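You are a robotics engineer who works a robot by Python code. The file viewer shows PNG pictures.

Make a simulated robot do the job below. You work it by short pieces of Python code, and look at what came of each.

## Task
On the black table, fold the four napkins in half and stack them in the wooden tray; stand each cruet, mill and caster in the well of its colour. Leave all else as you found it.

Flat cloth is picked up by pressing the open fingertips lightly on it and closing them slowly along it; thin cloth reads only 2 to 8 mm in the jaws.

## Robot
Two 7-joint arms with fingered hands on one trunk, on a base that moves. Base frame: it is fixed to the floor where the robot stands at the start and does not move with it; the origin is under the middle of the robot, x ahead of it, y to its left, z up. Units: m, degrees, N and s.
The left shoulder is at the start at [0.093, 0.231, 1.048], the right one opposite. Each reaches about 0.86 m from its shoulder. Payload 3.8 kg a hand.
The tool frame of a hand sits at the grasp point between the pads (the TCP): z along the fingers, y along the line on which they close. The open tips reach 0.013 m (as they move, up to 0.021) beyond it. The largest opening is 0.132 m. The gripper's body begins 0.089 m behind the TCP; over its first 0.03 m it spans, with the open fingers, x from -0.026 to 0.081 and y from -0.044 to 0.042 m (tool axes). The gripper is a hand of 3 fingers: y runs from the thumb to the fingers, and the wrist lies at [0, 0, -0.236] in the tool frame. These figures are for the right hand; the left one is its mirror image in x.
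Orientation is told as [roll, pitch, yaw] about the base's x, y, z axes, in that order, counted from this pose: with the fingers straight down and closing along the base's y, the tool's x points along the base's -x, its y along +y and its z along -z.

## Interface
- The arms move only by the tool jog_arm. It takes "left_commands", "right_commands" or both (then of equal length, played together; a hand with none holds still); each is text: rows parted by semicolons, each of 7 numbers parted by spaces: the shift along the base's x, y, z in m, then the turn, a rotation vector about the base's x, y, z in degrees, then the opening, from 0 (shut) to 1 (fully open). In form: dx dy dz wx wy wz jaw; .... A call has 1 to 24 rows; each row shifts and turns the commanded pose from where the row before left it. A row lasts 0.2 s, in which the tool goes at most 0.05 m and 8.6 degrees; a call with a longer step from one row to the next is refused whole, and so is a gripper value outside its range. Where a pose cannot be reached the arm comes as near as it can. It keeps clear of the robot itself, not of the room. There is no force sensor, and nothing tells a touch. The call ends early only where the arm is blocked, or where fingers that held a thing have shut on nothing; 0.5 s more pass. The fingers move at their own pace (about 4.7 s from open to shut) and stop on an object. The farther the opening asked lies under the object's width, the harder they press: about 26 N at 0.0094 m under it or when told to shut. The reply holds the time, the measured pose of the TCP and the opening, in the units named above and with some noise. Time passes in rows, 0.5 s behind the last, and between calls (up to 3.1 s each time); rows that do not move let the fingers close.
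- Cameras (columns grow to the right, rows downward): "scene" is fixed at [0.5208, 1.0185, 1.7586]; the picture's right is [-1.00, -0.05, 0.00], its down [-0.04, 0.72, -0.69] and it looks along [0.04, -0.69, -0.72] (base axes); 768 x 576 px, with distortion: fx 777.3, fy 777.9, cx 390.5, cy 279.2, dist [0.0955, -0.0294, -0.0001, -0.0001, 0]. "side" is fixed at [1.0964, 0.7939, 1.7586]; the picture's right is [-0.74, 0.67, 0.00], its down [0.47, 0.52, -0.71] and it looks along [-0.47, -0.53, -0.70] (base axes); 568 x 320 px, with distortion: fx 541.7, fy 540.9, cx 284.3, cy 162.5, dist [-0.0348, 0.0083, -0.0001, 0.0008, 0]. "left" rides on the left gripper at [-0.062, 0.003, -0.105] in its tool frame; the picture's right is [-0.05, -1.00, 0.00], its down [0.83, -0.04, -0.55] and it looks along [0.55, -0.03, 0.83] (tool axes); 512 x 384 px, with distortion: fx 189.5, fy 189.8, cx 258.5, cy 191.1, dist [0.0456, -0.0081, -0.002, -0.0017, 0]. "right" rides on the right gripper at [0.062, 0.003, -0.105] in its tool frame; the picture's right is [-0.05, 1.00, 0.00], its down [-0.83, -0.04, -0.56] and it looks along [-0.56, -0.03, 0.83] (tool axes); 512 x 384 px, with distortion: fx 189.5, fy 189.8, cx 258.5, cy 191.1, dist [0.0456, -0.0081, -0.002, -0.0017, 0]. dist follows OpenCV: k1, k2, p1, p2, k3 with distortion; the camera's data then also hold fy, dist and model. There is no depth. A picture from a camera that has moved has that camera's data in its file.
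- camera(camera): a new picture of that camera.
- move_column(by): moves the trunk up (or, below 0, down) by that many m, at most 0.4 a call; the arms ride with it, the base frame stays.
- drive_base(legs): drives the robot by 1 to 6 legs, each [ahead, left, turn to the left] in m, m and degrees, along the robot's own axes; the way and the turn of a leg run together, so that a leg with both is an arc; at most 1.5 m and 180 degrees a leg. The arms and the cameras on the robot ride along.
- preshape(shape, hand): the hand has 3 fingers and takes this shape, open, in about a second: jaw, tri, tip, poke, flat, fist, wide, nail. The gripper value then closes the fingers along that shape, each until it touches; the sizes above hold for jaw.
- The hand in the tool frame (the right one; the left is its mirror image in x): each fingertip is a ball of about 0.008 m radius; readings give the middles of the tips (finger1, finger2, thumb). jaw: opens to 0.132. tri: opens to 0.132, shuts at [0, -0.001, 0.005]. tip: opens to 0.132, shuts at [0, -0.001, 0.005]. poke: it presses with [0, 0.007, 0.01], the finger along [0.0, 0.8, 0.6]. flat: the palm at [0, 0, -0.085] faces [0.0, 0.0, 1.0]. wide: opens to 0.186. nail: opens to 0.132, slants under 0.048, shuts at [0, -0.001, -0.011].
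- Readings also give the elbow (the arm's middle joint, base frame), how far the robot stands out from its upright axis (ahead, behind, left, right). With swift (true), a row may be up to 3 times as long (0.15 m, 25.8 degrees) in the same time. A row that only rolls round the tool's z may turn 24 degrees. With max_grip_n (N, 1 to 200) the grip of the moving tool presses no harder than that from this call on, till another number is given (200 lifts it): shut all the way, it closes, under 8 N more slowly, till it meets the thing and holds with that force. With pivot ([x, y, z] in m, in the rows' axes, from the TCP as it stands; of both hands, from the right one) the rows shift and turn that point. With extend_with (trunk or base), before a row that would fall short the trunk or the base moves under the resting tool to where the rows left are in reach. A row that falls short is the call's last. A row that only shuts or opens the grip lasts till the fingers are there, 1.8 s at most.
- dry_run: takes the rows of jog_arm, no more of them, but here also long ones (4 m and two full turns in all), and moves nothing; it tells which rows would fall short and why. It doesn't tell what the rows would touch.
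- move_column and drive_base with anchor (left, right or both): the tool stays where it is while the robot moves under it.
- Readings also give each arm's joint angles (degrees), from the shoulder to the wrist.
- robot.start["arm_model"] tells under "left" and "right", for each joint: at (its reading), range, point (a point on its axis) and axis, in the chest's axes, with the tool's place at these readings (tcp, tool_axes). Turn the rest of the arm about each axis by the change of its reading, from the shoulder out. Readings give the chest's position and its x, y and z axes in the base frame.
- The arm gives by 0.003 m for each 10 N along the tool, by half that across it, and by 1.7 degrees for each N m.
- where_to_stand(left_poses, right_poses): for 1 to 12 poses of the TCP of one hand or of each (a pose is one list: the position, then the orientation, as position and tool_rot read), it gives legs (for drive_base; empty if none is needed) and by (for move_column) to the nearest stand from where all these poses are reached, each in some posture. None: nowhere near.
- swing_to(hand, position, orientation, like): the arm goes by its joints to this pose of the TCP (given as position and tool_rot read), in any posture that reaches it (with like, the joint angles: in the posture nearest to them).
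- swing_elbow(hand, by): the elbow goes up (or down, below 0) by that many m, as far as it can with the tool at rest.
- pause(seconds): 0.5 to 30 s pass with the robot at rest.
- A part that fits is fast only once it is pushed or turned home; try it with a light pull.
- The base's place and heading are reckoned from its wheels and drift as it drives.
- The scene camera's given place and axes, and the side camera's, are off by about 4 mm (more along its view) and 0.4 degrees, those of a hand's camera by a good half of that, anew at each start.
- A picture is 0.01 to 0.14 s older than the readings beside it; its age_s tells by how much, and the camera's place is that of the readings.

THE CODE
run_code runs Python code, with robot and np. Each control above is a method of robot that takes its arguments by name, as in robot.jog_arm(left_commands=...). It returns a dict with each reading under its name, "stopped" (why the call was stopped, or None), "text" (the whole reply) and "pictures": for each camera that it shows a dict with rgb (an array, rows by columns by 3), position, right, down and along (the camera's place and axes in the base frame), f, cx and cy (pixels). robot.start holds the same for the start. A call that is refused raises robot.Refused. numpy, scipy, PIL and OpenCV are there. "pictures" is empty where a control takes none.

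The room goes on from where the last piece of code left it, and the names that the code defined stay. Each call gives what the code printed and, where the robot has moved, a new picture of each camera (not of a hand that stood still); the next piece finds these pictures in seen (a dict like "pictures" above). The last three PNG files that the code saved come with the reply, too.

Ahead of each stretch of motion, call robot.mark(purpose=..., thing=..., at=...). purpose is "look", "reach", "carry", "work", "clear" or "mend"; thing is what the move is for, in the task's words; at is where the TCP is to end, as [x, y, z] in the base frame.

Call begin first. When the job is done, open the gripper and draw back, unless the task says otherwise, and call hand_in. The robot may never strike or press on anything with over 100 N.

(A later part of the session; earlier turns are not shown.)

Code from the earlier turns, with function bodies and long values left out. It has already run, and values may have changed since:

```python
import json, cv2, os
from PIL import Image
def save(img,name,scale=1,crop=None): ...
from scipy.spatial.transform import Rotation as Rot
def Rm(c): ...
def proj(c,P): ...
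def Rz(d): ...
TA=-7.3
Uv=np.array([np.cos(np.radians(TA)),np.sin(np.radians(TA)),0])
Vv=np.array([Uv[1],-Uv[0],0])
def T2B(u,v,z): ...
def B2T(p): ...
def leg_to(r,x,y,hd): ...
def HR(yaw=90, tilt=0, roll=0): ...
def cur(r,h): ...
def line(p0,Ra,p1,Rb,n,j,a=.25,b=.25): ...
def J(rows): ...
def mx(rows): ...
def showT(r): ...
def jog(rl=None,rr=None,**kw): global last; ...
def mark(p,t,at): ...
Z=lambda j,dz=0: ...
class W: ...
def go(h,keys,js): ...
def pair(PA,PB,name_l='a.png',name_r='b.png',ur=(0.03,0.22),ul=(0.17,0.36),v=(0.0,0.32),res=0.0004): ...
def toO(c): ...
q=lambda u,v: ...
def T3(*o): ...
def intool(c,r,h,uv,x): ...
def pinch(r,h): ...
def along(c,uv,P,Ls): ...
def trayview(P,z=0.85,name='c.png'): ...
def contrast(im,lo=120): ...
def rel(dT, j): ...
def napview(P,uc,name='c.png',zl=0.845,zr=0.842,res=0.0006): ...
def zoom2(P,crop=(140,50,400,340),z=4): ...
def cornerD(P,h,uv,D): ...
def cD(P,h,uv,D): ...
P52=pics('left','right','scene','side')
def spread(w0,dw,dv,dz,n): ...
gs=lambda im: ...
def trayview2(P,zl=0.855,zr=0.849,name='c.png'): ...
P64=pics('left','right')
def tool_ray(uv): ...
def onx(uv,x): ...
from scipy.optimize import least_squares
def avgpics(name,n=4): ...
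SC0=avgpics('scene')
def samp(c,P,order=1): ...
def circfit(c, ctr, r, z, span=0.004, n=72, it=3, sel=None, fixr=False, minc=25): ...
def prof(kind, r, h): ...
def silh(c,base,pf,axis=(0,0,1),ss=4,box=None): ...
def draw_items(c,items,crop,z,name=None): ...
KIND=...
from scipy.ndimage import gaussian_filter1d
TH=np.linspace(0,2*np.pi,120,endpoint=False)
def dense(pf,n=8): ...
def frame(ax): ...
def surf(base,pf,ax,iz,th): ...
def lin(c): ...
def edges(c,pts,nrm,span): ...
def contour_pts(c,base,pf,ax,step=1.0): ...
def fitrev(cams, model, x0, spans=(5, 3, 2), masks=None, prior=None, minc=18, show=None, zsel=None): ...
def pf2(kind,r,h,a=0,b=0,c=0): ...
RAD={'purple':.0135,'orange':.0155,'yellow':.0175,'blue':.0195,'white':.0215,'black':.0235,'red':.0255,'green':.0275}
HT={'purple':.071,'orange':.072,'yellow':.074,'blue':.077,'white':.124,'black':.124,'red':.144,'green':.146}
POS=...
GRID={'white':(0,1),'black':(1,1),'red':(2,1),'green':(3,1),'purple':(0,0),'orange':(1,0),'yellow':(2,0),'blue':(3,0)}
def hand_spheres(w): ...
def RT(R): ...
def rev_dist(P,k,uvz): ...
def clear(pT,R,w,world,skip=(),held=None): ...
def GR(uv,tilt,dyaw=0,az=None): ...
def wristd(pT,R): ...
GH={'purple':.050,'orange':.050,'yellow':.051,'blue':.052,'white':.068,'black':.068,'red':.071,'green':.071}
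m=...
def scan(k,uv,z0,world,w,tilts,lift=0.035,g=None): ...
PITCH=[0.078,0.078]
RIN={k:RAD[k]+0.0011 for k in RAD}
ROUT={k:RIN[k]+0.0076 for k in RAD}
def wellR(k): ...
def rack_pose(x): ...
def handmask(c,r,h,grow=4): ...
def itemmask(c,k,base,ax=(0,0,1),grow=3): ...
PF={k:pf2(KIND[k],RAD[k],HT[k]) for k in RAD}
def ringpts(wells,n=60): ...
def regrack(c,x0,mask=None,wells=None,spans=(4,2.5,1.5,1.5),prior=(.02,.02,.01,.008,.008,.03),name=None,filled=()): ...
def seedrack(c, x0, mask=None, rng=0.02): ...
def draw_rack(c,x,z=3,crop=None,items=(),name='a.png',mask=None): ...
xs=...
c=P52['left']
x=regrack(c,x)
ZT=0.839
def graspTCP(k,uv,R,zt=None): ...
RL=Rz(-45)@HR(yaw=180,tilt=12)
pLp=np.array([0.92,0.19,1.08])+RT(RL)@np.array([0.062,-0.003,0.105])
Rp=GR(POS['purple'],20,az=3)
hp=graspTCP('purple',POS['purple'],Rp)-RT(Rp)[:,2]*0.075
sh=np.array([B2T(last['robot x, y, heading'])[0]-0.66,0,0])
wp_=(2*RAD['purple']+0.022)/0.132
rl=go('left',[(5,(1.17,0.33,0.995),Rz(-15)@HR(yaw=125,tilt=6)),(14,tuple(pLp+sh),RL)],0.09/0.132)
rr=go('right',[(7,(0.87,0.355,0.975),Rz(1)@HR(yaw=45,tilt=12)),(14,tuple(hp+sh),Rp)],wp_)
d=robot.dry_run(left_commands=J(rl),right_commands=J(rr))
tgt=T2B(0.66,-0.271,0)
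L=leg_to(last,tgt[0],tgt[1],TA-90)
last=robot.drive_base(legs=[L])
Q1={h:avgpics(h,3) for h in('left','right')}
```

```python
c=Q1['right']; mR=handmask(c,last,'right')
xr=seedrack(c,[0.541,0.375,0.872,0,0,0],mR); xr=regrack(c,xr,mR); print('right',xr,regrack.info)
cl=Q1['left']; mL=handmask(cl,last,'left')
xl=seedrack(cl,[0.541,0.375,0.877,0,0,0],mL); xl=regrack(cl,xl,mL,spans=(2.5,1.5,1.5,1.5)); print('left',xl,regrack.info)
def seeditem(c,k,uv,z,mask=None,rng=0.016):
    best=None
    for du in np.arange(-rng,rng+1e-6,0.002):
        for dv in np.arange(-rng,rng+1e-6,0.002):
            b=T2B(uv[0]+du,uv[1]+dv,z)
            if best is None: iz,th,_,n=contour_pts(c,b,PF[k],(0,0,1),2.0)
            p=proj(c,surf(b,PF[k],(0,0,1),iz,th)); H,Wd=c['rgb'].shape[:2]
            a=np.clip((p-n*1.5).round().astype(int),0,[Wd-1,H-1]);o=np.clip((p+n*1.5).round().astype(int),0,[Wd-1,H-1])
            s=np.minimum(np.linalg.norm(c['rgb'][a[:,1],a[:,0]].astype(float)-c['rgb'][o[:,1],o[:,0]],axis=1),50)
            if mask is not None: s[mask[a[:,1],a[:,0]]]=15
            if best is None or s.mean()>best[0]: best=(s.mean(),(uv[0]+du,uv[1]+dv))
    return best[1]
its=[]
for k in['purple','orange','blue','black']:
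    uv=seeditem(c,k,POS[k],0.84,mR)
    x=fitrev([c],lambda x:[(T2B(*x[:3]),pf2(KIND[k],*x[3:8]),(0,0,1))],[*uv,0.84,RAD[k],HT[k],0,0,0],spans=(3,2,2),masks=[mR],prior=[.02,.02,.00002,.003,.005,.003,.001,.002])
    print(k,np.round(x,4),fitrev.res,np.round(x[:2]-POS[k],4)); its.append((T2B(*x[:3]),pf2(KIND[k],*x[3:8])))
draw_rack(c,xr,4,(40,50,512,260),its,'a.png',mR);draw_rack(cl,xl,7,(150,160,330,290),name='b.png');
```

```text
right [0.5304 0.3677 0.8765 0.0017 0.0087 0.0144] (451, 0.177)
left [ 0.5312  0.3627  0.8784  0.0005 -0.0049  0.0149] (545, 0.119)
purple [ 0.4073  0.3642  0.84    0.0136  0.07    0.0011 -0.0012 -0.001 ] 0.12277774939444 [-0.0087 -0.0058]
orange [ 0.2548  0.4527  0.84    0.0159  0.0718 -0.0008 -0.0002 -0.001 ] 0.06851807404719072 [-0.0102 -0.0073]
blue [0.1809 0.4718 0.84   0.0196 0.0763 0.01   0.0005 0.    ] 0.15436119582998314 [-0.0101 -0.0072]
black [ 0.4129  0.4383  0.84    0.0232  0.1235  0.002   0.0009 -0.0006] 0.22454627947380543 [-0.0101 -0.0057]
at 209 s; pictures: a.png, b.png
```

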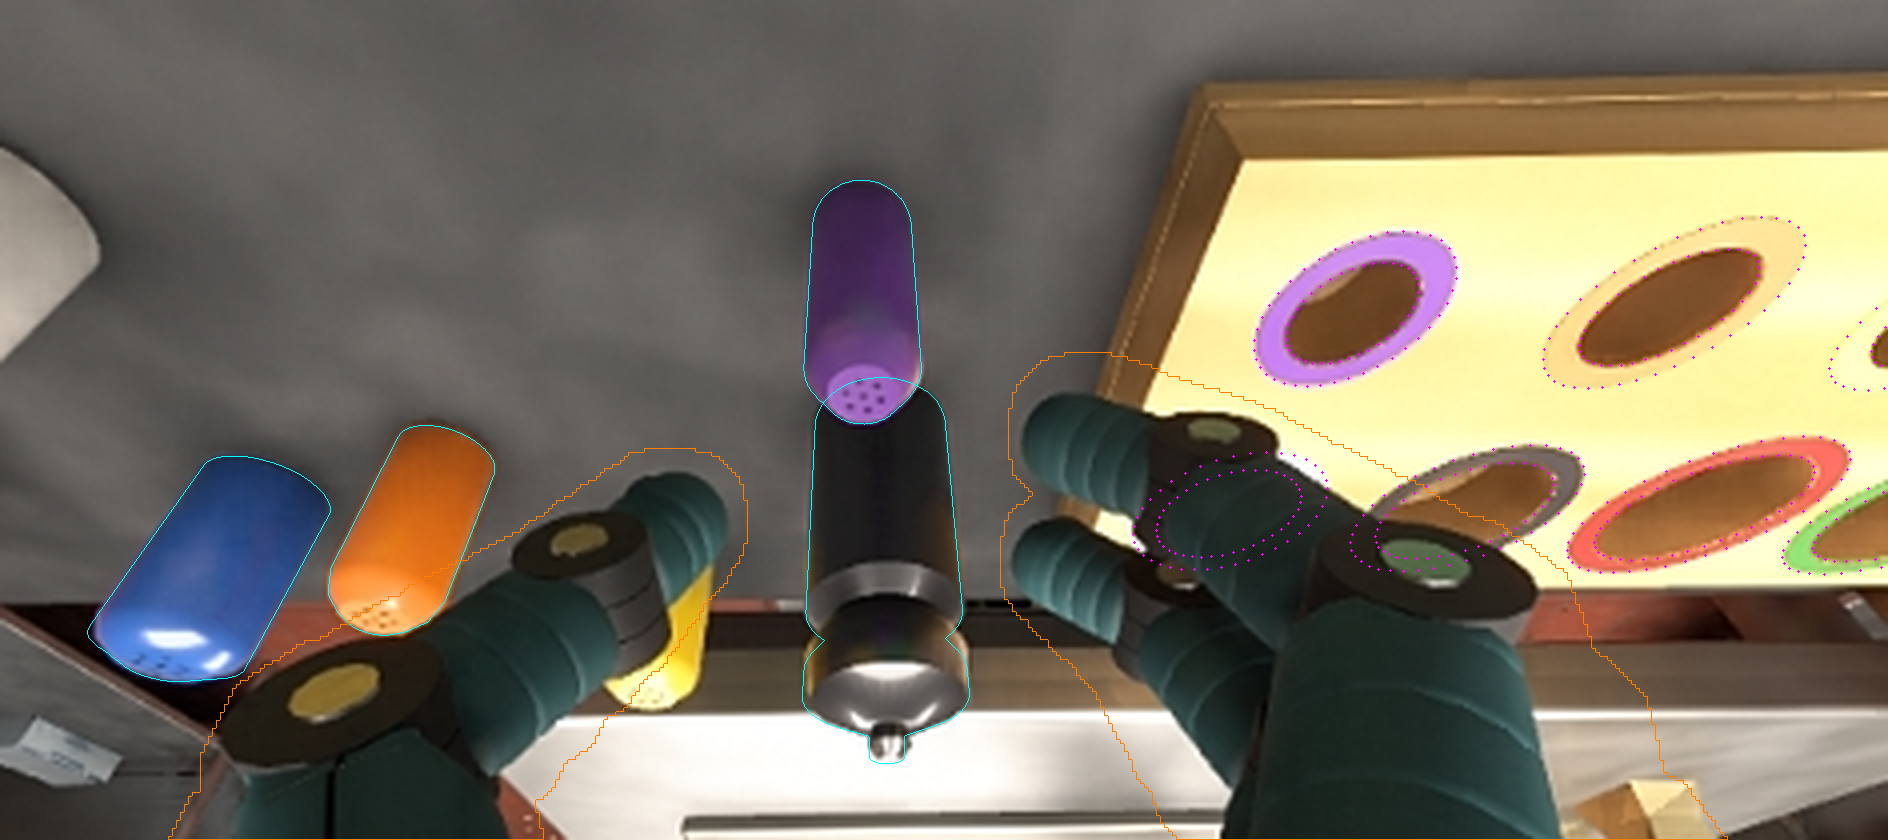

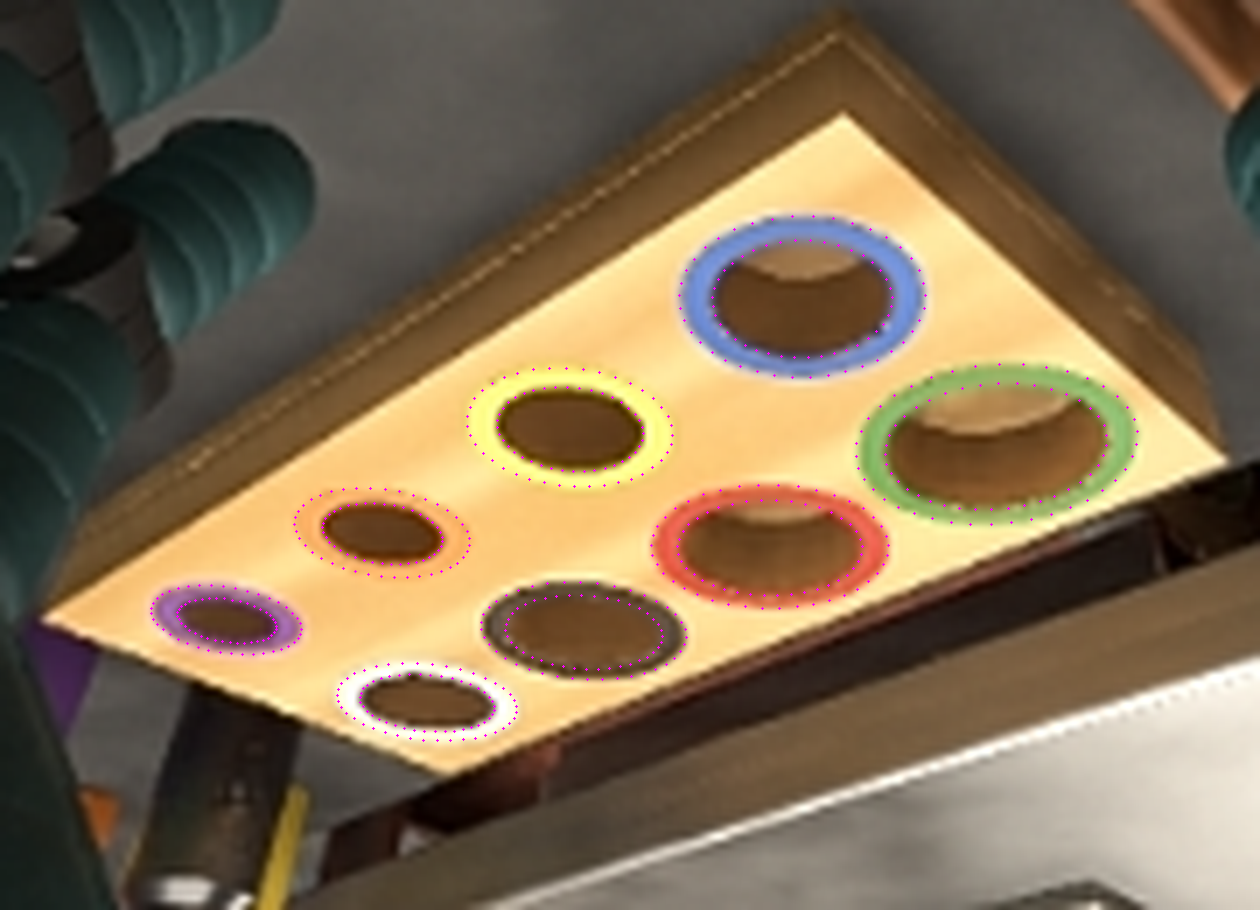

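```python
ZT=0.840
for k in POS: POS[k]=(POS[k][0]-0.0098,POS[k][1]-0.0065)
POS['purple']=(0.4073,0.3642);POS['orange']=(0.2548,0.4527);POS['blue']=(0.1809,0.4718);POS['black']=(0.4129,0.4383)
SH=(0.6575-0.231,-0.2647+0.093)
XR=xr.copy()
def wellT(k,x=None):
    o,A=rack_pose(XR if x is None else x); return B2T(o+A@wellR(k))
WP={k:tuple(wellT(k)[:2]) for k in GRID}; print(WP)
world={k:(*POS[k],ZT) for k in POS}
def fititem(c,k,uv,z=None,mask=None,shape=False,freez=False,spans=(3,2,2)):
    z=z or ZT
    if shape:
        x=fitrev([c],lambda x:[(T2B(*x[:3]),pf2(KIND[k],*x[3:8]),(0,0,1))],[*uv,z,RAD[k],HT[k],0,0,0],spans=spans,masks=[mask],prior=[.02,.02,.003 if freez else .00002,.003,.005,.002,.001,.002])
    else:
        x=fitrev([c],lambda x:[(T2B(*x[:3]),PF[k],(0,0,1))],[*uv,z],spans=spans,masks=[mask],prior=[.02,.02,.003 if freez else .00002])
    return x
k='purple'; g=graspTCP(k,POS[k],Rp); print(g)
mark('reach','purple caster',T2B(*g))
a=cur(last,'right'); jog(None,line(a[0],a[1],T2B(*g),Rp,6,wp_,a=.25,b=.5))
Q2=avgpics('right',3); mR=handmask(Q2,last,'right',2)
x=fititem(Q2,k,POS[k],mask=mR,shape=True); print(np.round(x,4),fitrev.res)
x2=regrack(Q2,XR,mR); print(x2,regrack.info)
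draw_rack(Q2,x2,4,(150,40,512,280),[(T2B(*x[:3]),pf2(KIND[k],*x[3:8]))],'a.png',mR);
```

```text
{'white': (np.float64(0.5292667593770165), np.float64(0.4457349067783061)), 'black': (np.float64(0.6072557681818828), np.float64(0.44685565595145765)), 'red': (np.float64(0.6852447769867488), np.float64(0.44797640512460907)), 'green': (np.float64(0.7632337857916148), np.float64(0.44909715429776065)), 'purple': (np.float64(0.530386328230158), np.float64(0.3677430688318489)), 'orange': (np.float64(0.6083753370350241), np.float64(0.36886381800500034)), 'yellow': (np.float64(0.6863643458398903), np.float64(0.36998456717815187)), 'blue': (np.float64(0.7643533546447562), np.float64(0.3711053163513034))}
[0.4061 0.3627 0.8942]
t 210.9 stopped None base [1.1023, 0.7705, -99.5] T [ 0.6577 -0.2648] chest [1.0925, 0.7246, 1.0294]
left [0.8602 0.2515 0.9901] rpy(T) [ -0.2  12.1 134.8] w 0.0871 q [144.4, 81.2, -90.9, 104.1, -66.1, 84.2, 97.7]
    tips [[-0.0125, 0.0522, 0.0048], [0.0123, 0.0518, 0.0049], [-0.0001, -0.0537, 0.0045]]
right [0.4069 0.3632 0.8942] rpy(T) [  0.1 -20.    3. ] w 0.0494 q [118.3, 76.2, -75.6, 96.0, 87.1, -78.3, -44.4]
    tips [[0.011, 0.0315, 0.0045], [-0.0118, 0.0321, 0.0038], [0.0001, -0.0334, 0.0037]]
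[ 0.4081  0.3632  0.84    0.0135  0.0691  0.0002 -0.0002 -0.0005] 0.14404247198271858
[0.5302 0.3662 0.877  0.0038 0.0127 0.0124] (222, 0.175)
at 211 s; pictures: scene, right, side, a.png
```

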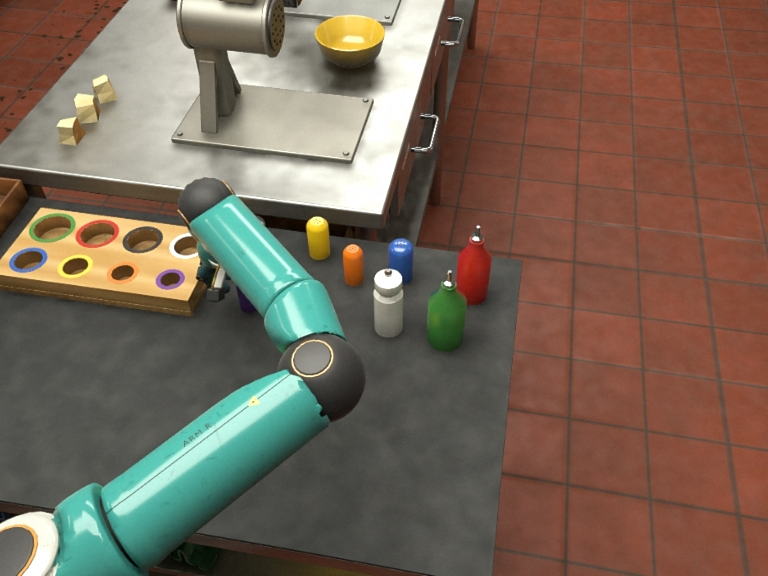

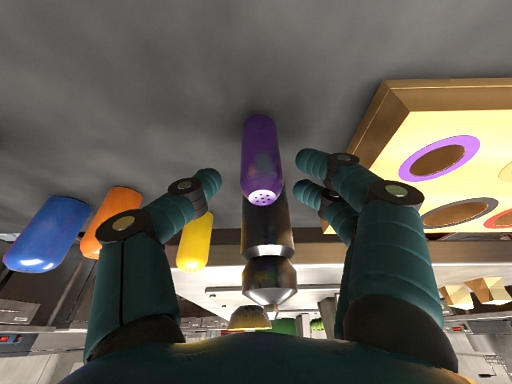

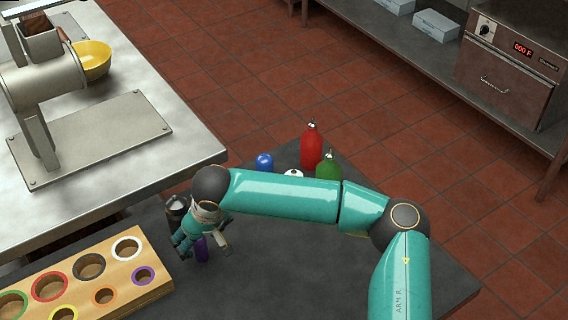

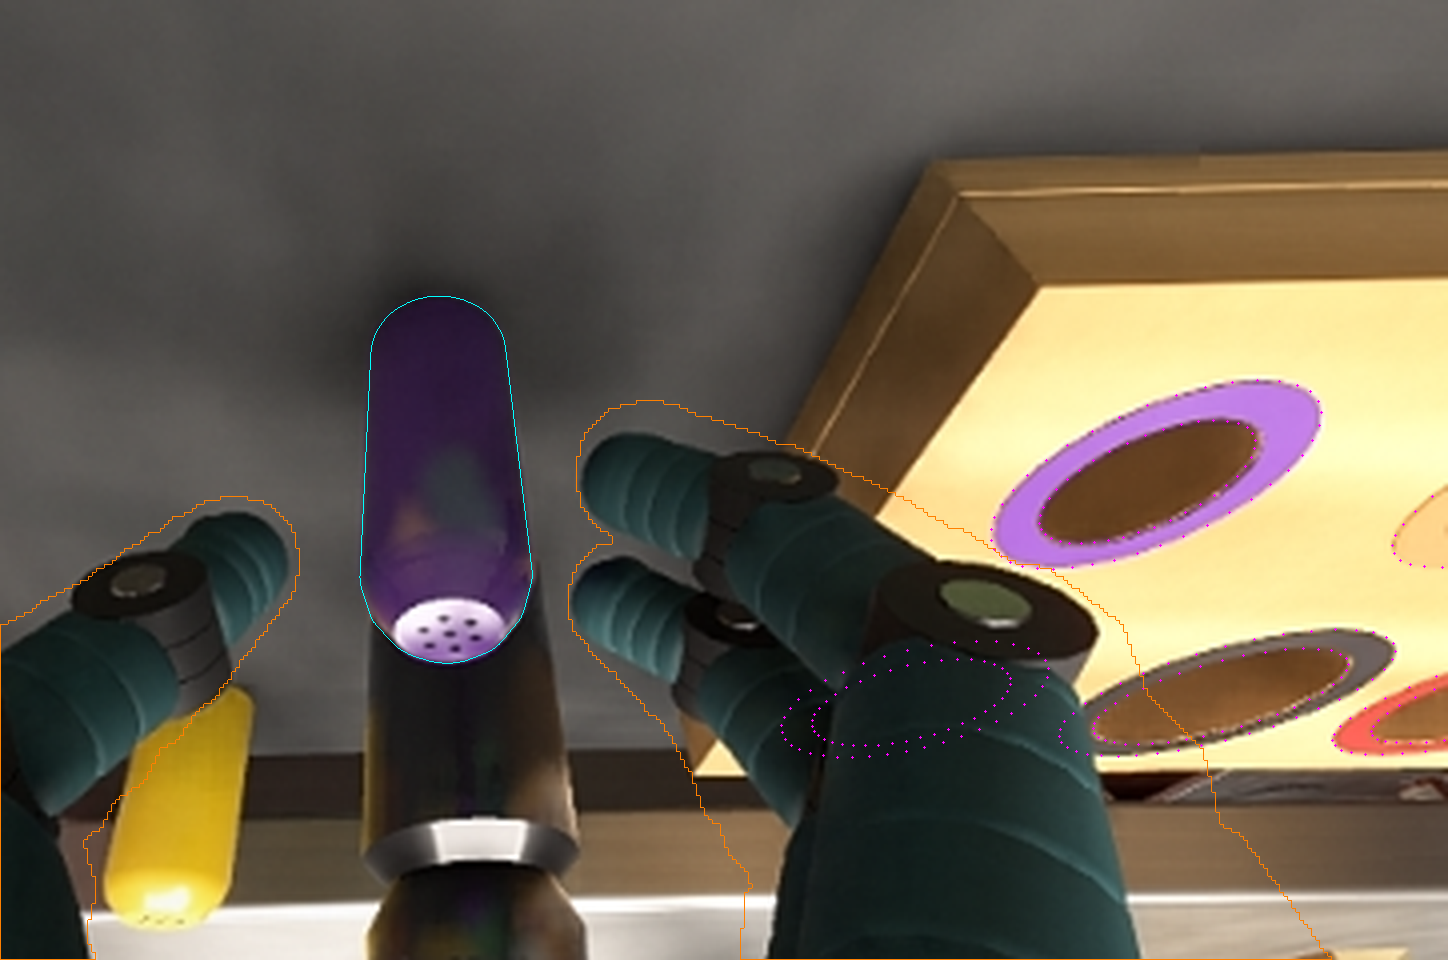

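```python
def tips_overlay(c,r,crop=(180,130,350,230),z=8,name='a.png',off=np.zeros(3)):
    im=draw_items(c,[],crop,z); p,R=cur(r,'right')
    for t in r['right_fingertips']:
        Pi=p+R@(np.array(t)+off); d=Pi-c['position'];d/=np.linalg.norm(d);e1,e2,_=frame(d)
        for u_,v_ in (proj(c,Pi+0.008*(np.cos(TH[::4])[:,None]*e1+np.sin(TH[::4])[:,None]*e2))-crop[:2]+.5)*z-.5: cv2.circle(im,(int(u_),int(v_)),2,(255,0,255),-1)
    Image.fromarray(im).save(name)
tips_overlay(Q2,last)
p,R=cur(last,'right'); print('item axis at tip level, tool frame',R.T@(T2B(x[0],x[1],ZT+0.05)-p))
# joint shape and table-height fit over both pictures
y=fitrev([Q1['right'],Q2],lambda y:[(T2B(*y[:3]),pf2('caster',*y[3:8]),(0,0,1))]*2,[*x[:3],0.0135,0.07,0,0,0],spans=(3,2,2),masks=[None,mR],prior=[.02,.02,.01,.003,.005,.002,.001,.002]); print(np.round(y,4),fitrev.res)
```

```text
item axis at tip level, tool frame [0.0014 0.0012 0.004 ]
[ 0.4081  0.3656  0.8367  0.0139  0.0707  0.0012 -0.0004 -0.0003] 0.2835517379766778
at 211 s; pictures: a.png
```

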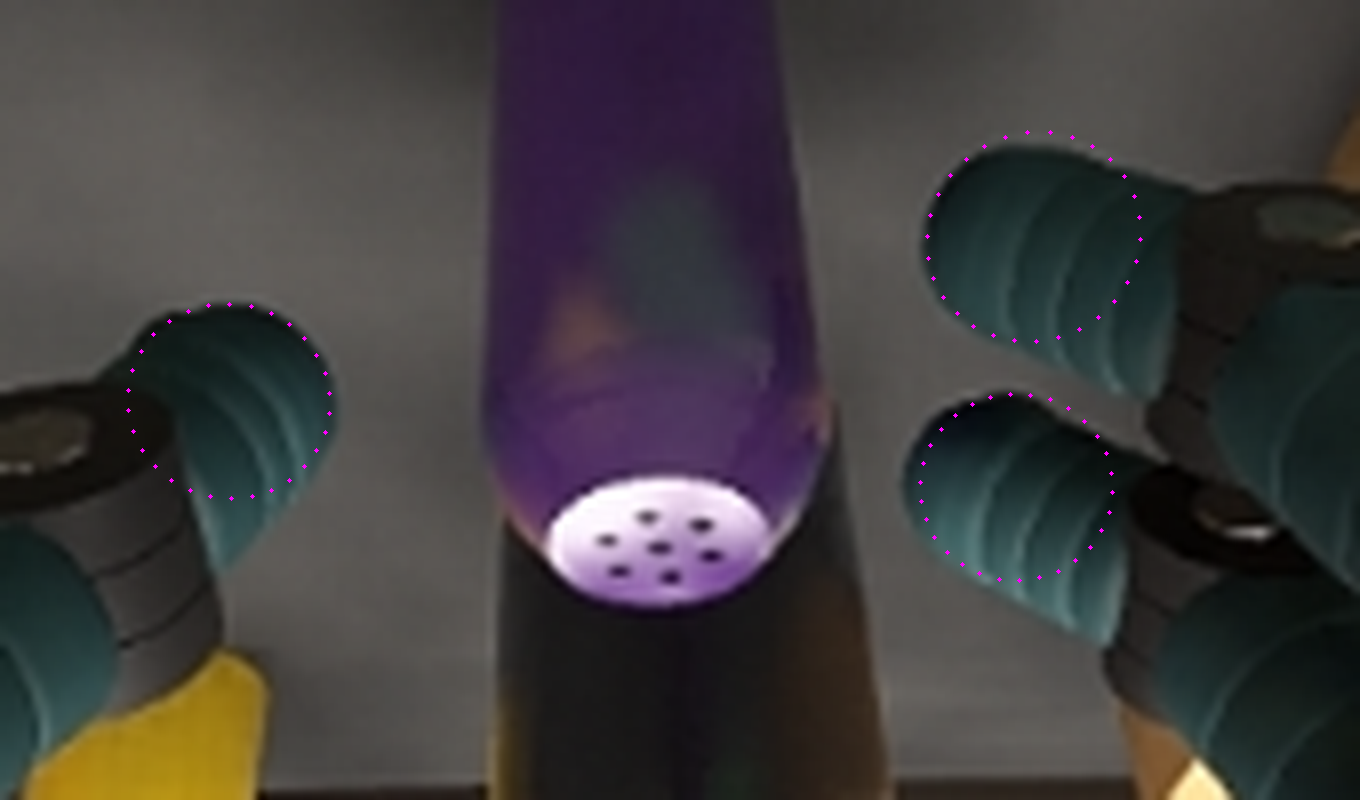

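```python
PF['purple']=pf2('caster',0.0136,0.0696,0.0005,-0.0003,-0.0005)
xpre=fititem(Q2,'purple',x[:2],mask=mR,freez=True); print(xpre)
jog(None,[Z(0)],max_grip_n=8)
Q3=avgpics('right',3); mR=handmask(Q3,last,'right',1)
def axT(a,b): return a*Uv+b*Vv+np.array([0,0,1.])
def fit5(cams,k,x0,masks,pz=0.0005,pt=0.05,spans=(3,2,1.5),pp=0.01):
    return fitrev(cams,lambda x:[(T2B(*x[:3]),PF[k],axT(x[3],x[4]))]*len(cams),x0,spans=spans,masks=masks,prior=[pp,pp,pz,pt,pt])
print('pre ',fit5([Q2],'purple',[*xpre,0,0],[handmask(Q2,last,'right',1)&False]),fitrev.res)
x5=fit5([Q3],'purple',[*xpre,0,0],[mR]); print('post',x5,fitrev.res)
draw_rack(Q3,x2,6,(180,90,350,230),[(T2B(*x5[:3]),PF['purple'],axT(*x5[3:]))],'a.png',mR);
```

```text
[0.4081 0.3637 0.8391]
t 213.0 stopped None base [1.1023, 0.7705, -99.5] T [ 0.6577 -0.2648] chest [1.0925, 0.7247, 1.0294]
left [0.8602 0.2515 0.9901] rpy(T) [ -0.1  12.1 134.8] w 0.0871 q [144.4, 81.2, -90.9, 104.1, -66.0, 84.2, 97.7]
    tips [[-0.0125, 0.0522, 0.0048], [0.0123, 0.0518, 0.0049], [-0.0001, -0.0537, 0.0045]]
right [0.4068 0.363  0.8943] rpy(T) [  0.1 -20.    3. ] w 0.0223 q [118.3, 76.2, -75.6, 96.0, 87.1, -78.3, -44.4]
    tips [[0.012, 0.0196, 0.0051], [-0.0123, 0.017, 0.0051], [0.0003, -0.0188, 0.004]]
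pre  [ 0.4079  0.3637  0.8392  0.0072 -0.0037] 0.07942582999519351
post [ 0.4069  0.3644  0.8396  0.0152 -0.0176] 0.10109099520080835
at 213 s; pictures: scene, right, side, a.png
```

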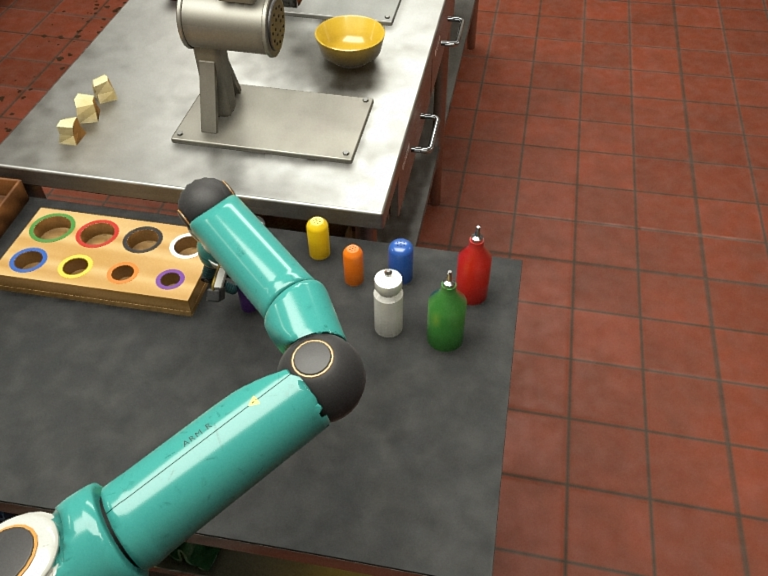

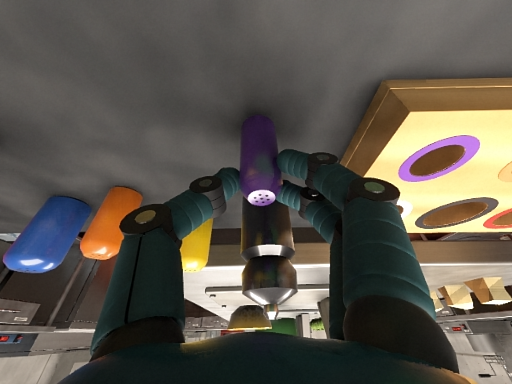

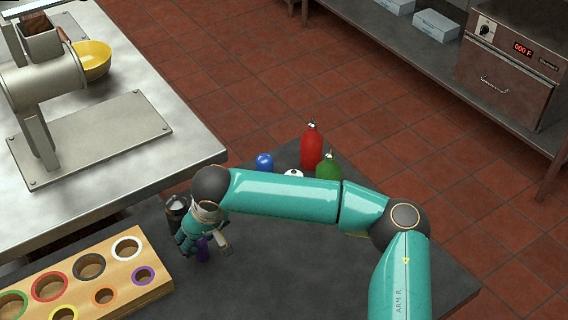

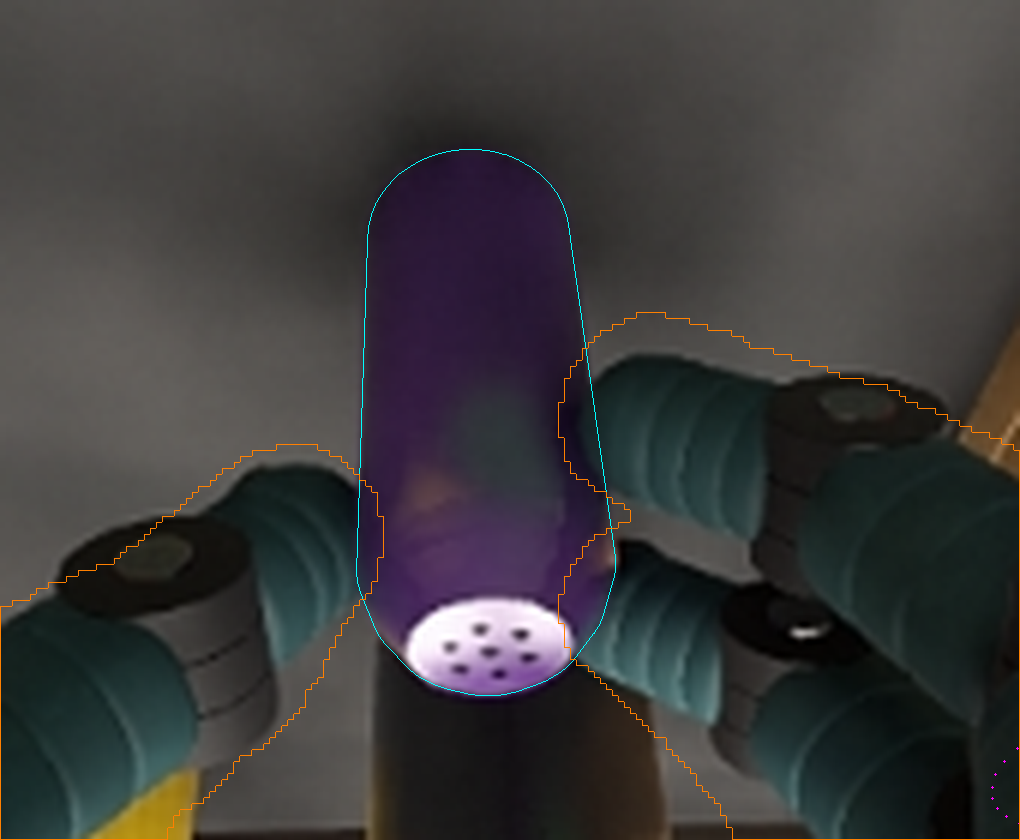

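```python
def inhand(x5):
    p,R=cur(last,'right'); a=axT(*x5[3:]);a/=np.linalg.norm(a); return R.T@(T2B(*x5[:3])-p),R.T@a
def align(R,aT,n):
    a=R@aT; ax=np.cross(a,n); s=np.linalg.norm(ax)
    return (Rot.from_rotvec(ax/s*np.arcsin(s)).as_matrix() if s>1e-9 else np.eye(3))@R
def above(k,IH,R,h,x=None):
    o,A=rack_pose(XR if x is None else x); n=A[:,2]; R=align(R,IH[1],n); return B2T(o+A@wellR(k)+n*h-R@IH[0]),R
def checkpath(rows,k=None,w=None,held=False,skip=()):
    p,R=cur(last,'right'); worst={}
    for s in rows:
        v=np.array(s.split(),float); p0,R0_=p,R
        p=p+v[:3]; R=Rot.from_rotvec(np.radians(v[3:6])).as_matrix()@R
        for t in(0.5,1):
            pt=B2T(p0+(p-p0)*t); ww=w if w is not None else v[6]*0.132
            c=clear(pt,R,ww,world,tuple(skip)+((k,) if held else ()),(k,GH[k]+0.004) if held else None)
            for a,b in c.items(): worst[a]=min(worst.get(a,9),b)
    return {a:b for a,b in worst.items() if b<0.04}
IH=inhand(x5); print(IH)
pa,Ra=above('purple',IH,GR(WP['purple'],20,az=10),0.010); print(pa)
p0=B2T(last['right_position'])
rr=go('right',[(3,p0+[0.004,0,0.028],Rp),(6,(p0[0]+0.04,p0[1]+0.002,pa[2]+0.008),GR(0,20,az=5)),(12,pa,Ra)],0); print(mx(rr),checkpath(rr,'purple',0.0223,True))
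mark('carry','purple caster',T2B(*(pa-[0,0,0.037])))
jog(None,rr)
Q4={h:avgpics(h,3) for h in('left','right','scene')}
save(Q4['right']['rgb'],'a.png',4,(130,40,430,250));save(Q4['left']['rgb'],'b.png',7,(150,190,300,320));save(Q4['scene']['rgb'],'c.png',6,(80,190,260,330))
```

```text
(array([ 0.0174, -0.0001,  0.0518]), array([-0.3261,  0.0177, -0.9452]))
[0.53   0.3673 0.9412]
(12, np.float64(0.0183), np.float64(1.13)) {'black': 0.0335}
t 215.8 stopped None base [1.1023, 0.7705, -99.5] T [ 0.6577 -0.2648] chest [1.0925, 0.7246, 1.0292]
left [0.8601 0.2515 0.9902] rpy(T) [ -0.2  12.1 134.8] w 0.0871 q [144.5, 81.2, -90.9, 104.0, -66.0, 84.3, 97.7]
    tips [[-0.0125, 0.0522, 0.0048], [0.0123, 0.0518, 0.0049], [-0.0001, -0.0537, 0.0045]]
right [0.5302 0.3673 0.9409] rpy(T) [  0.5 -19.2   9.7] w 0.0216 q [127.0, 60.4, -75.3, 88.4, 89.8, -84.2, -42.1]
    tips [[0.012, 0.0196, 0.0051], [-0.0123, 0.017, 0.0051], [0.0003, -0.0188, 0.004]]
at 216 s; pictures: scene, right, side, a.png, b.png, c.png
```

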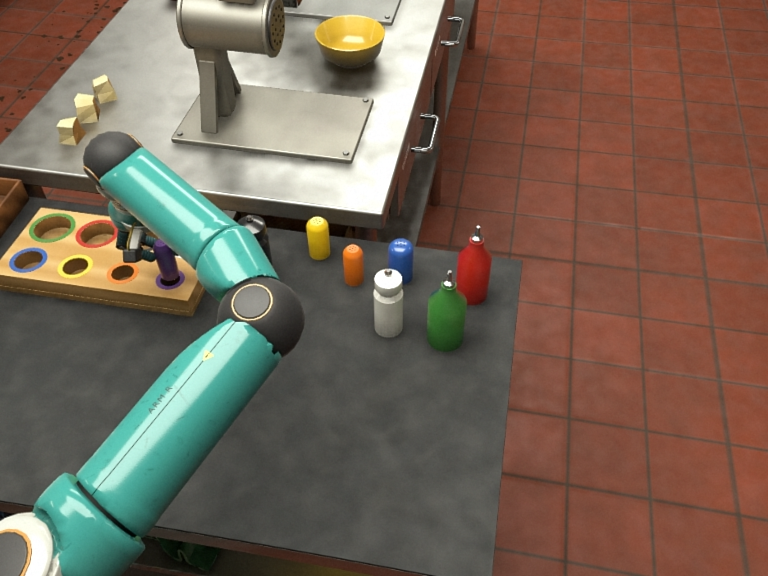

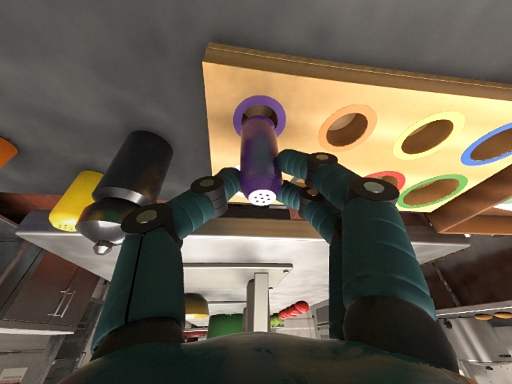

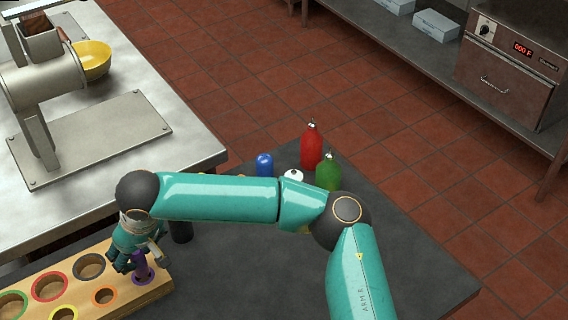

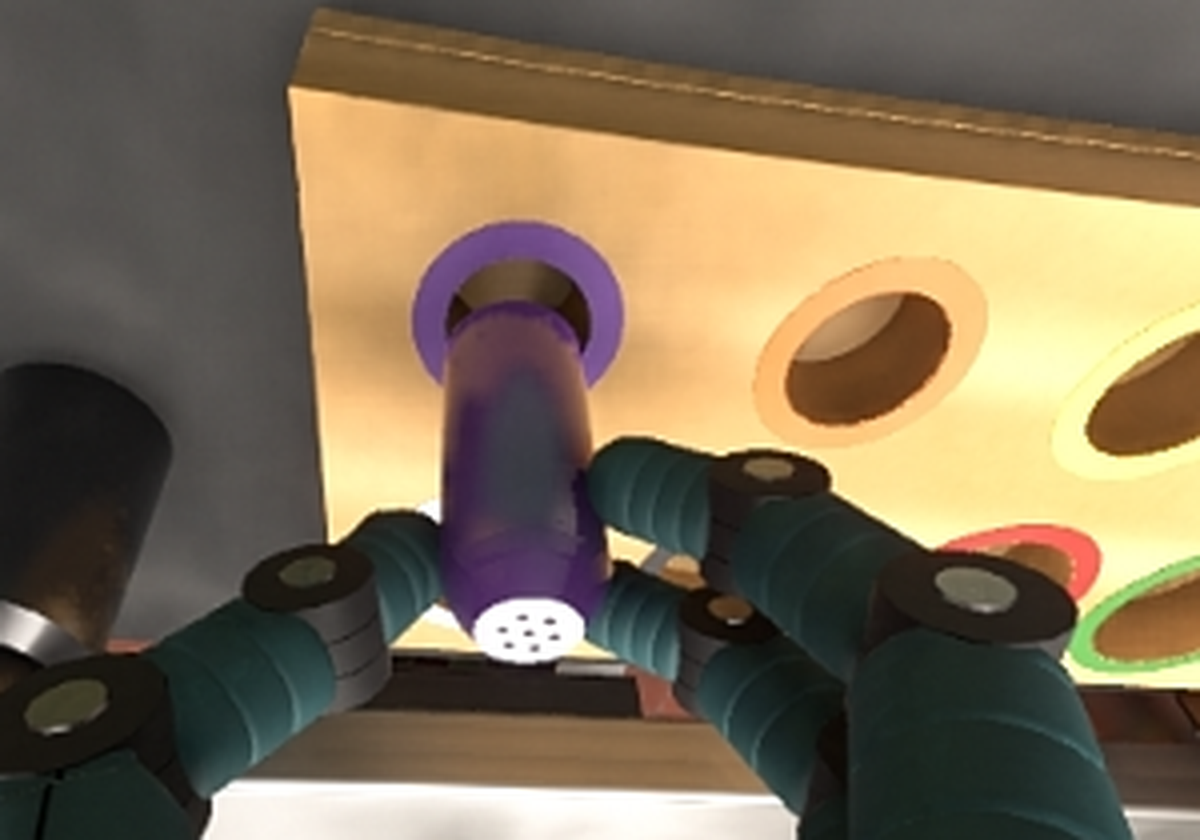

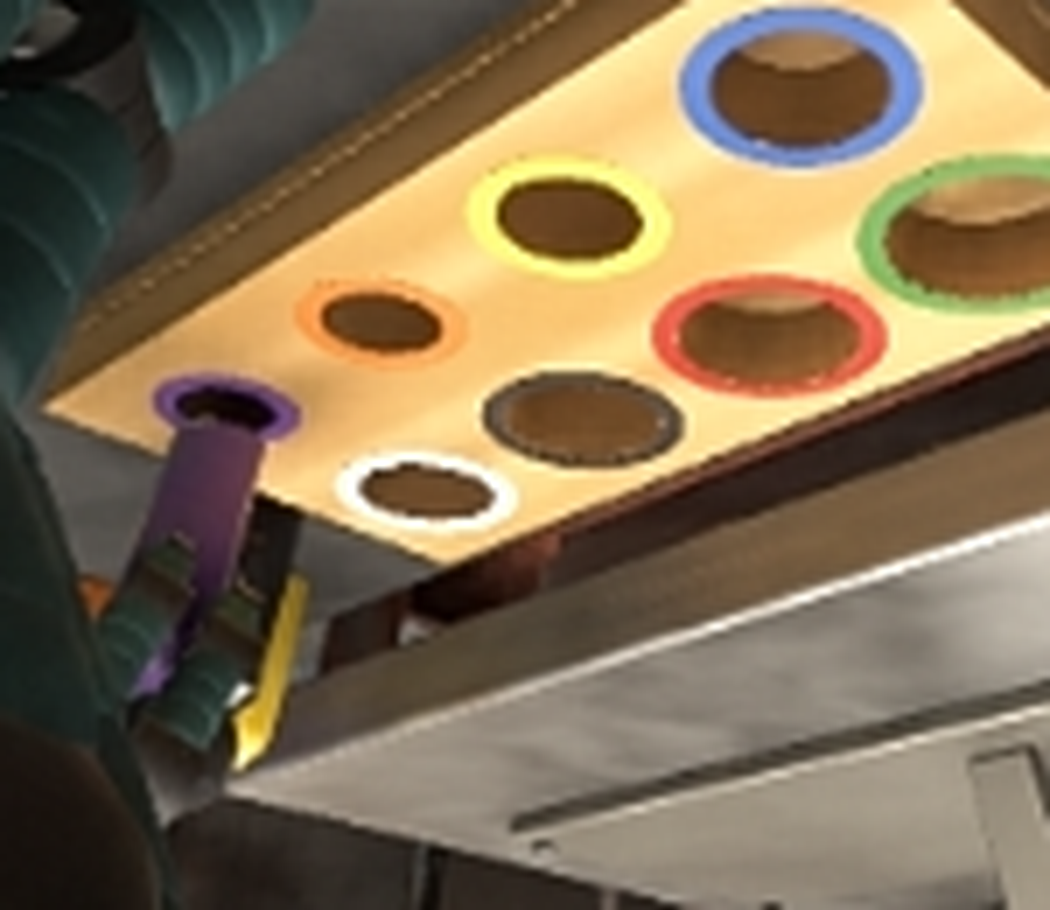

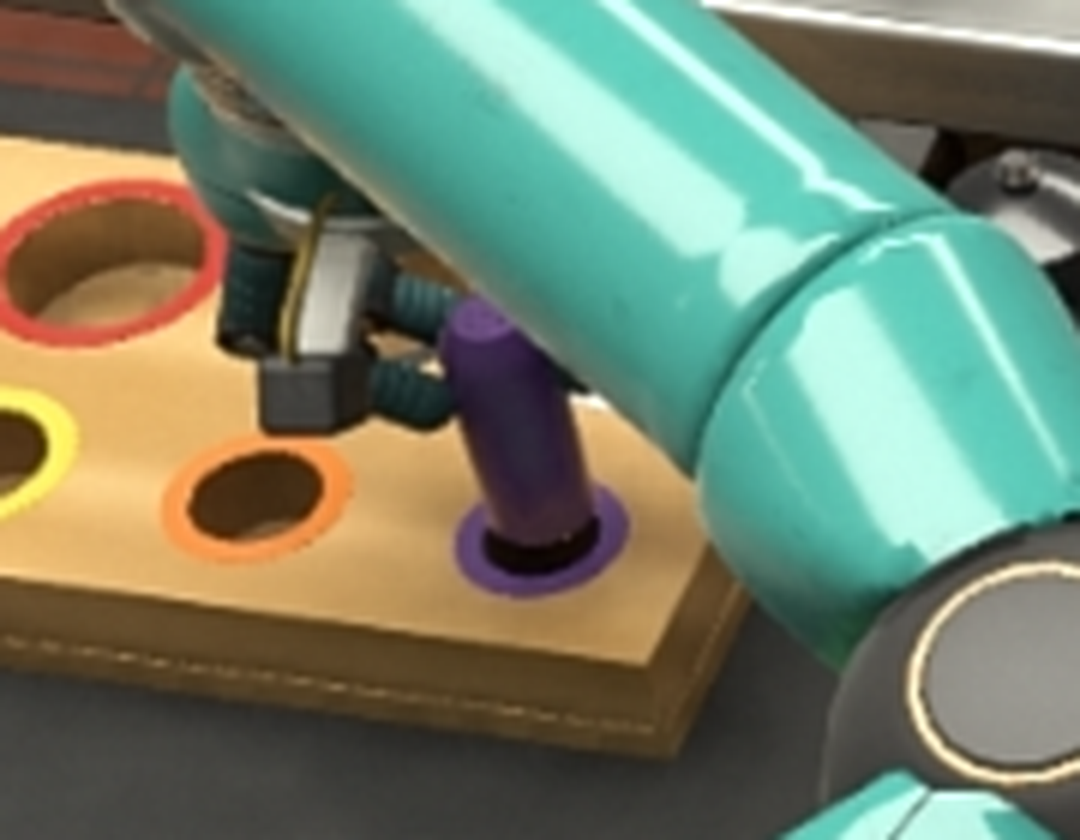

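```python
with W(): OS=rack_pose(xs)
def movecam(c,src,dst):
    M=dst[1]@src[1].T; d=dict(c); d['position']=dst[0]+M@(np.array(c['position'])-src[0])
    for a in('right','down','along'): d[a]=M@np.array(c[a])
    return d
def teal(c,grow=2):
    im=c['rgb'].astype(float); m=(im[...,1]>im[...,0]*1.35+5)&(im[...,2]>im[...,0]*1.3+5)&(abs(im[...,1]-im[...,2])<0.22*im[...,1])
    return cv2.dilate(cv2.morphologyEx(m.astype('u1'),cv2.MORPH_OPEN,np.ones((2,2),'u1')),np.ones((2*grow+1,2*grow+1),'u1'))>0
PLACED=[]; XL=xl.copy()
def placedmask(c,x,skip=()):
    m=np.zeros(c['rgb'].shape[:2],bool); o,A=rack_pose(x)
    for k in PLACED:
        if k not in skip: m|=itemmask(c,k,o+A@wellR(k)-A[:,2]*0.002,A[:,2],2)
    return m
def measure(k,IH,Q,use=('right','left','scene'),pz=0.0007):
    global XR,XL
    p,R=cur(last,'right'); b=p+R@IH[0]; a=R@IH[1]; x0=np.r_[B2T(b),(a@Uv)/a[2],(a@Vv)/a[2]]
    c=Q['right']; hm=handmask(c,last,'right',1); m=hm|itemmask(c,k,b,a,2)|placedmask(c,XR)
    XR=regrack(c,XR,m,spans=(4,2.5,1.5,1.5),prior=(.01,.01,.005,.004,.004,.01),filled=PLACED); ref=rack_pose(XR); print('rack R',np.round(XR,4),regrack.info)
    cl=Q['left']; ml=handmask(cl,last,'left',2); c0=movecam(cl,rack_pose(XL),ref)
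    XL=regrack(cl,XL,ml|itemmask(c0,k,b,a,2)|handmask(c0,last,'right',2)|placedmask(cl,XL),spans=(2,1.5,1.5),prior=(.005,.005,.003,.002,.002,.005),filled=PLACED); print('rack L',np.round(XL,4),regrack.info)
    C={'right':c,'left':movecam(cl,rack_pose(XL),ref),'scene':movecam(Q['scene'],OS,ref)}
    M={'right':hm,'left':ml|handmask(C['left'],last,'right',1),'scene':handmask(C['scene'],last,'right',1)|teal(C['scene'])}
    def rep(n,x):
        d=ref[1].T@(T2B(*x[:3])-ref[0])-wellR(k); t=ref[1].T@axT(*x[3:]); print('%-18s foot du,dv,dz mm'%n,np.round(d*1000,2),'lean deg',np.round(np.degrees(t[:2]),2),'res %.2f'%fitrev.res,[len(o[0]) for o in fitrev.obs]); return d
    fitrev.res=0;fitrev.obs=[]; rep('carried',x0)
    x1=fit5([c],k,x0,[hm],pz=pz); rep('right',x1); x=x1
    for sub in(('right','left'),('right','scene'),use):
        x=fit5([C[n] for n in sub],k,x1,[M[n] for n in sub],pz=0.002,spans=(2,1.5,1.5)); d=rep('+'.join(sub),x)
    ims=[]
    for n,z,h in(('right',4,(75,100)),('left',10,(30,40)),('scene',10,(30,40))):
        uv=proj(C[n],T2B(*x[:3])+[0,0,0.02])[0].round().astype(int); H,Wd=C[n]['rgb'].shape[:2]; u0=int(np.clip(uv[0]-h[0],0,Wd-2*h[0]));v0=int(np.clip(uv[1]-h[1],0,H-2*h[1]))
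        ims.append(draw_rack(C[n],XR,z,(u0,v0,u0+2*h[0],v0+2*h[1]),[(T2B(*x[:3]),PF[k],axT(*x[3:]))],None))
    Image.fromarray(np.hstack(ims)).save('a.png')
    return x,x1
xm,x1=measure('purple',IH,Q4)
```

```text
rack R [0.5318 0.3666 0.8772 0.0018 0.0068 0.0157] (473, 0.201)
rack L [ 0.5312  0.3627  0.8786  0.0003 -0.0049  0.0145] (548, 0.121)
carried            foot du,dv,dz mm [-1.17  1.26  9.01] lean deg [ 0.11 -0.16] res 0.00 []
right              foot du,dv,dz mm [-0.93  1.33  8.96] lean deg [ 0.   -0.05] res 0.17 [147]
right+left         foot du,dv,dz mm [-0.91  1.71  8.1 ] lean deg [0.2  0.92] res 0.24 [150, 44]
right+scene        foot du,dv,dz mm [-0.9   1.59  8.27] lean deg [0.08 0.74] res 0.22 [147, 39]
right+left+scene   foot du,dv,dz mm [-0.88  1.73  7.86] lean deg [0.14 1.3 ] res 0.25 [145, 45, 37]
at 216 s; pictures: a.png
```

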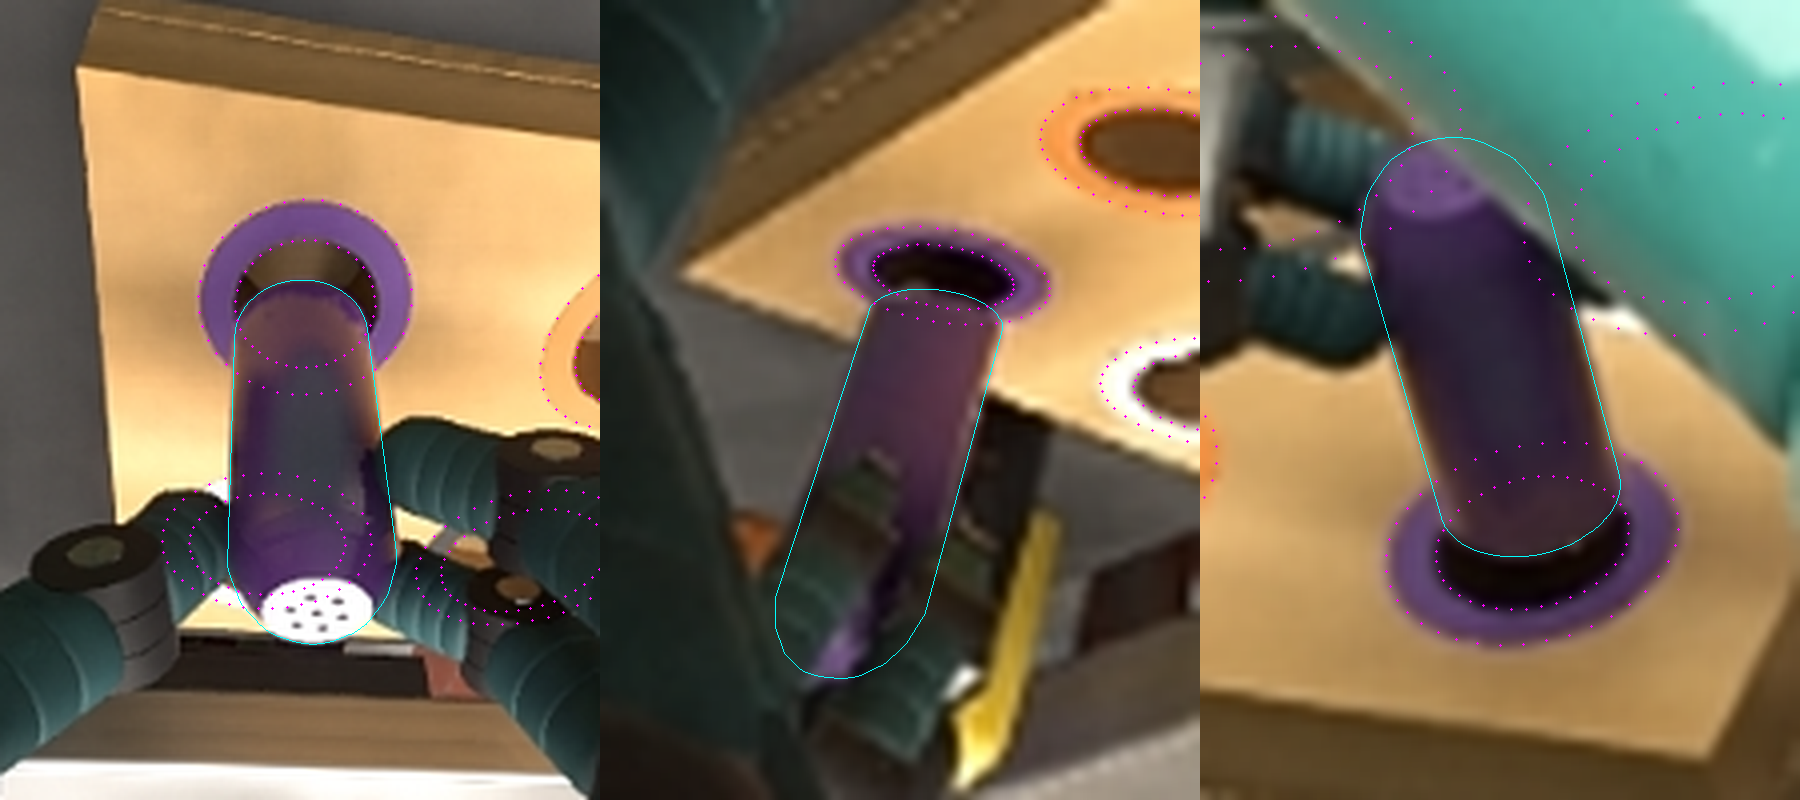

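```python
def depthscan(c,x,k):
    o,A=rack_pose(x); ctr=o+A@wellR(k); d=ctr-np.array(c['position']); d[2]=0; d/=np.linalg.norm(d); e=np.cross([0,0,1],d); out=[]
    zs=np.arange(0.012,0.036,0.00025)
    for a in np.radians([-20,-10,0,10,20]):
        P=ctr+RIN[k]*(np.cos(a)*d+np.sin(a)*e)-zs[:,None]*A[:,2]; I=samp(c,P).sum(1); g=np.gradient(gaussian_filter1d(I,2)); out.append(zs[np.argmax(g)])
    return np.round(out,4)
print(depthscan(Q4['right'],XR,'orange'),depthscan(Q4['left'],XL,'blue'),depthscan(Q4['left'],XL,'green'))
with W(): print(depthscan(SC0,xs,'green'),depthscan(SC0,xs,'red'))
```

```text
[0.0255 0.0255 0.0253 0.0253 0.0253] [0.0265 0.025  0.0253 0.0248 0.0263] [0.025  0.0253 0.025  0.0263 0.025 ]
[0.0263 0.0255 0.0255 0.0255 0.0258] [0.025  0.0263 0.0253 0.0253 0.025 ]
at 216 s; pictures: none, as the robot has not moved
```

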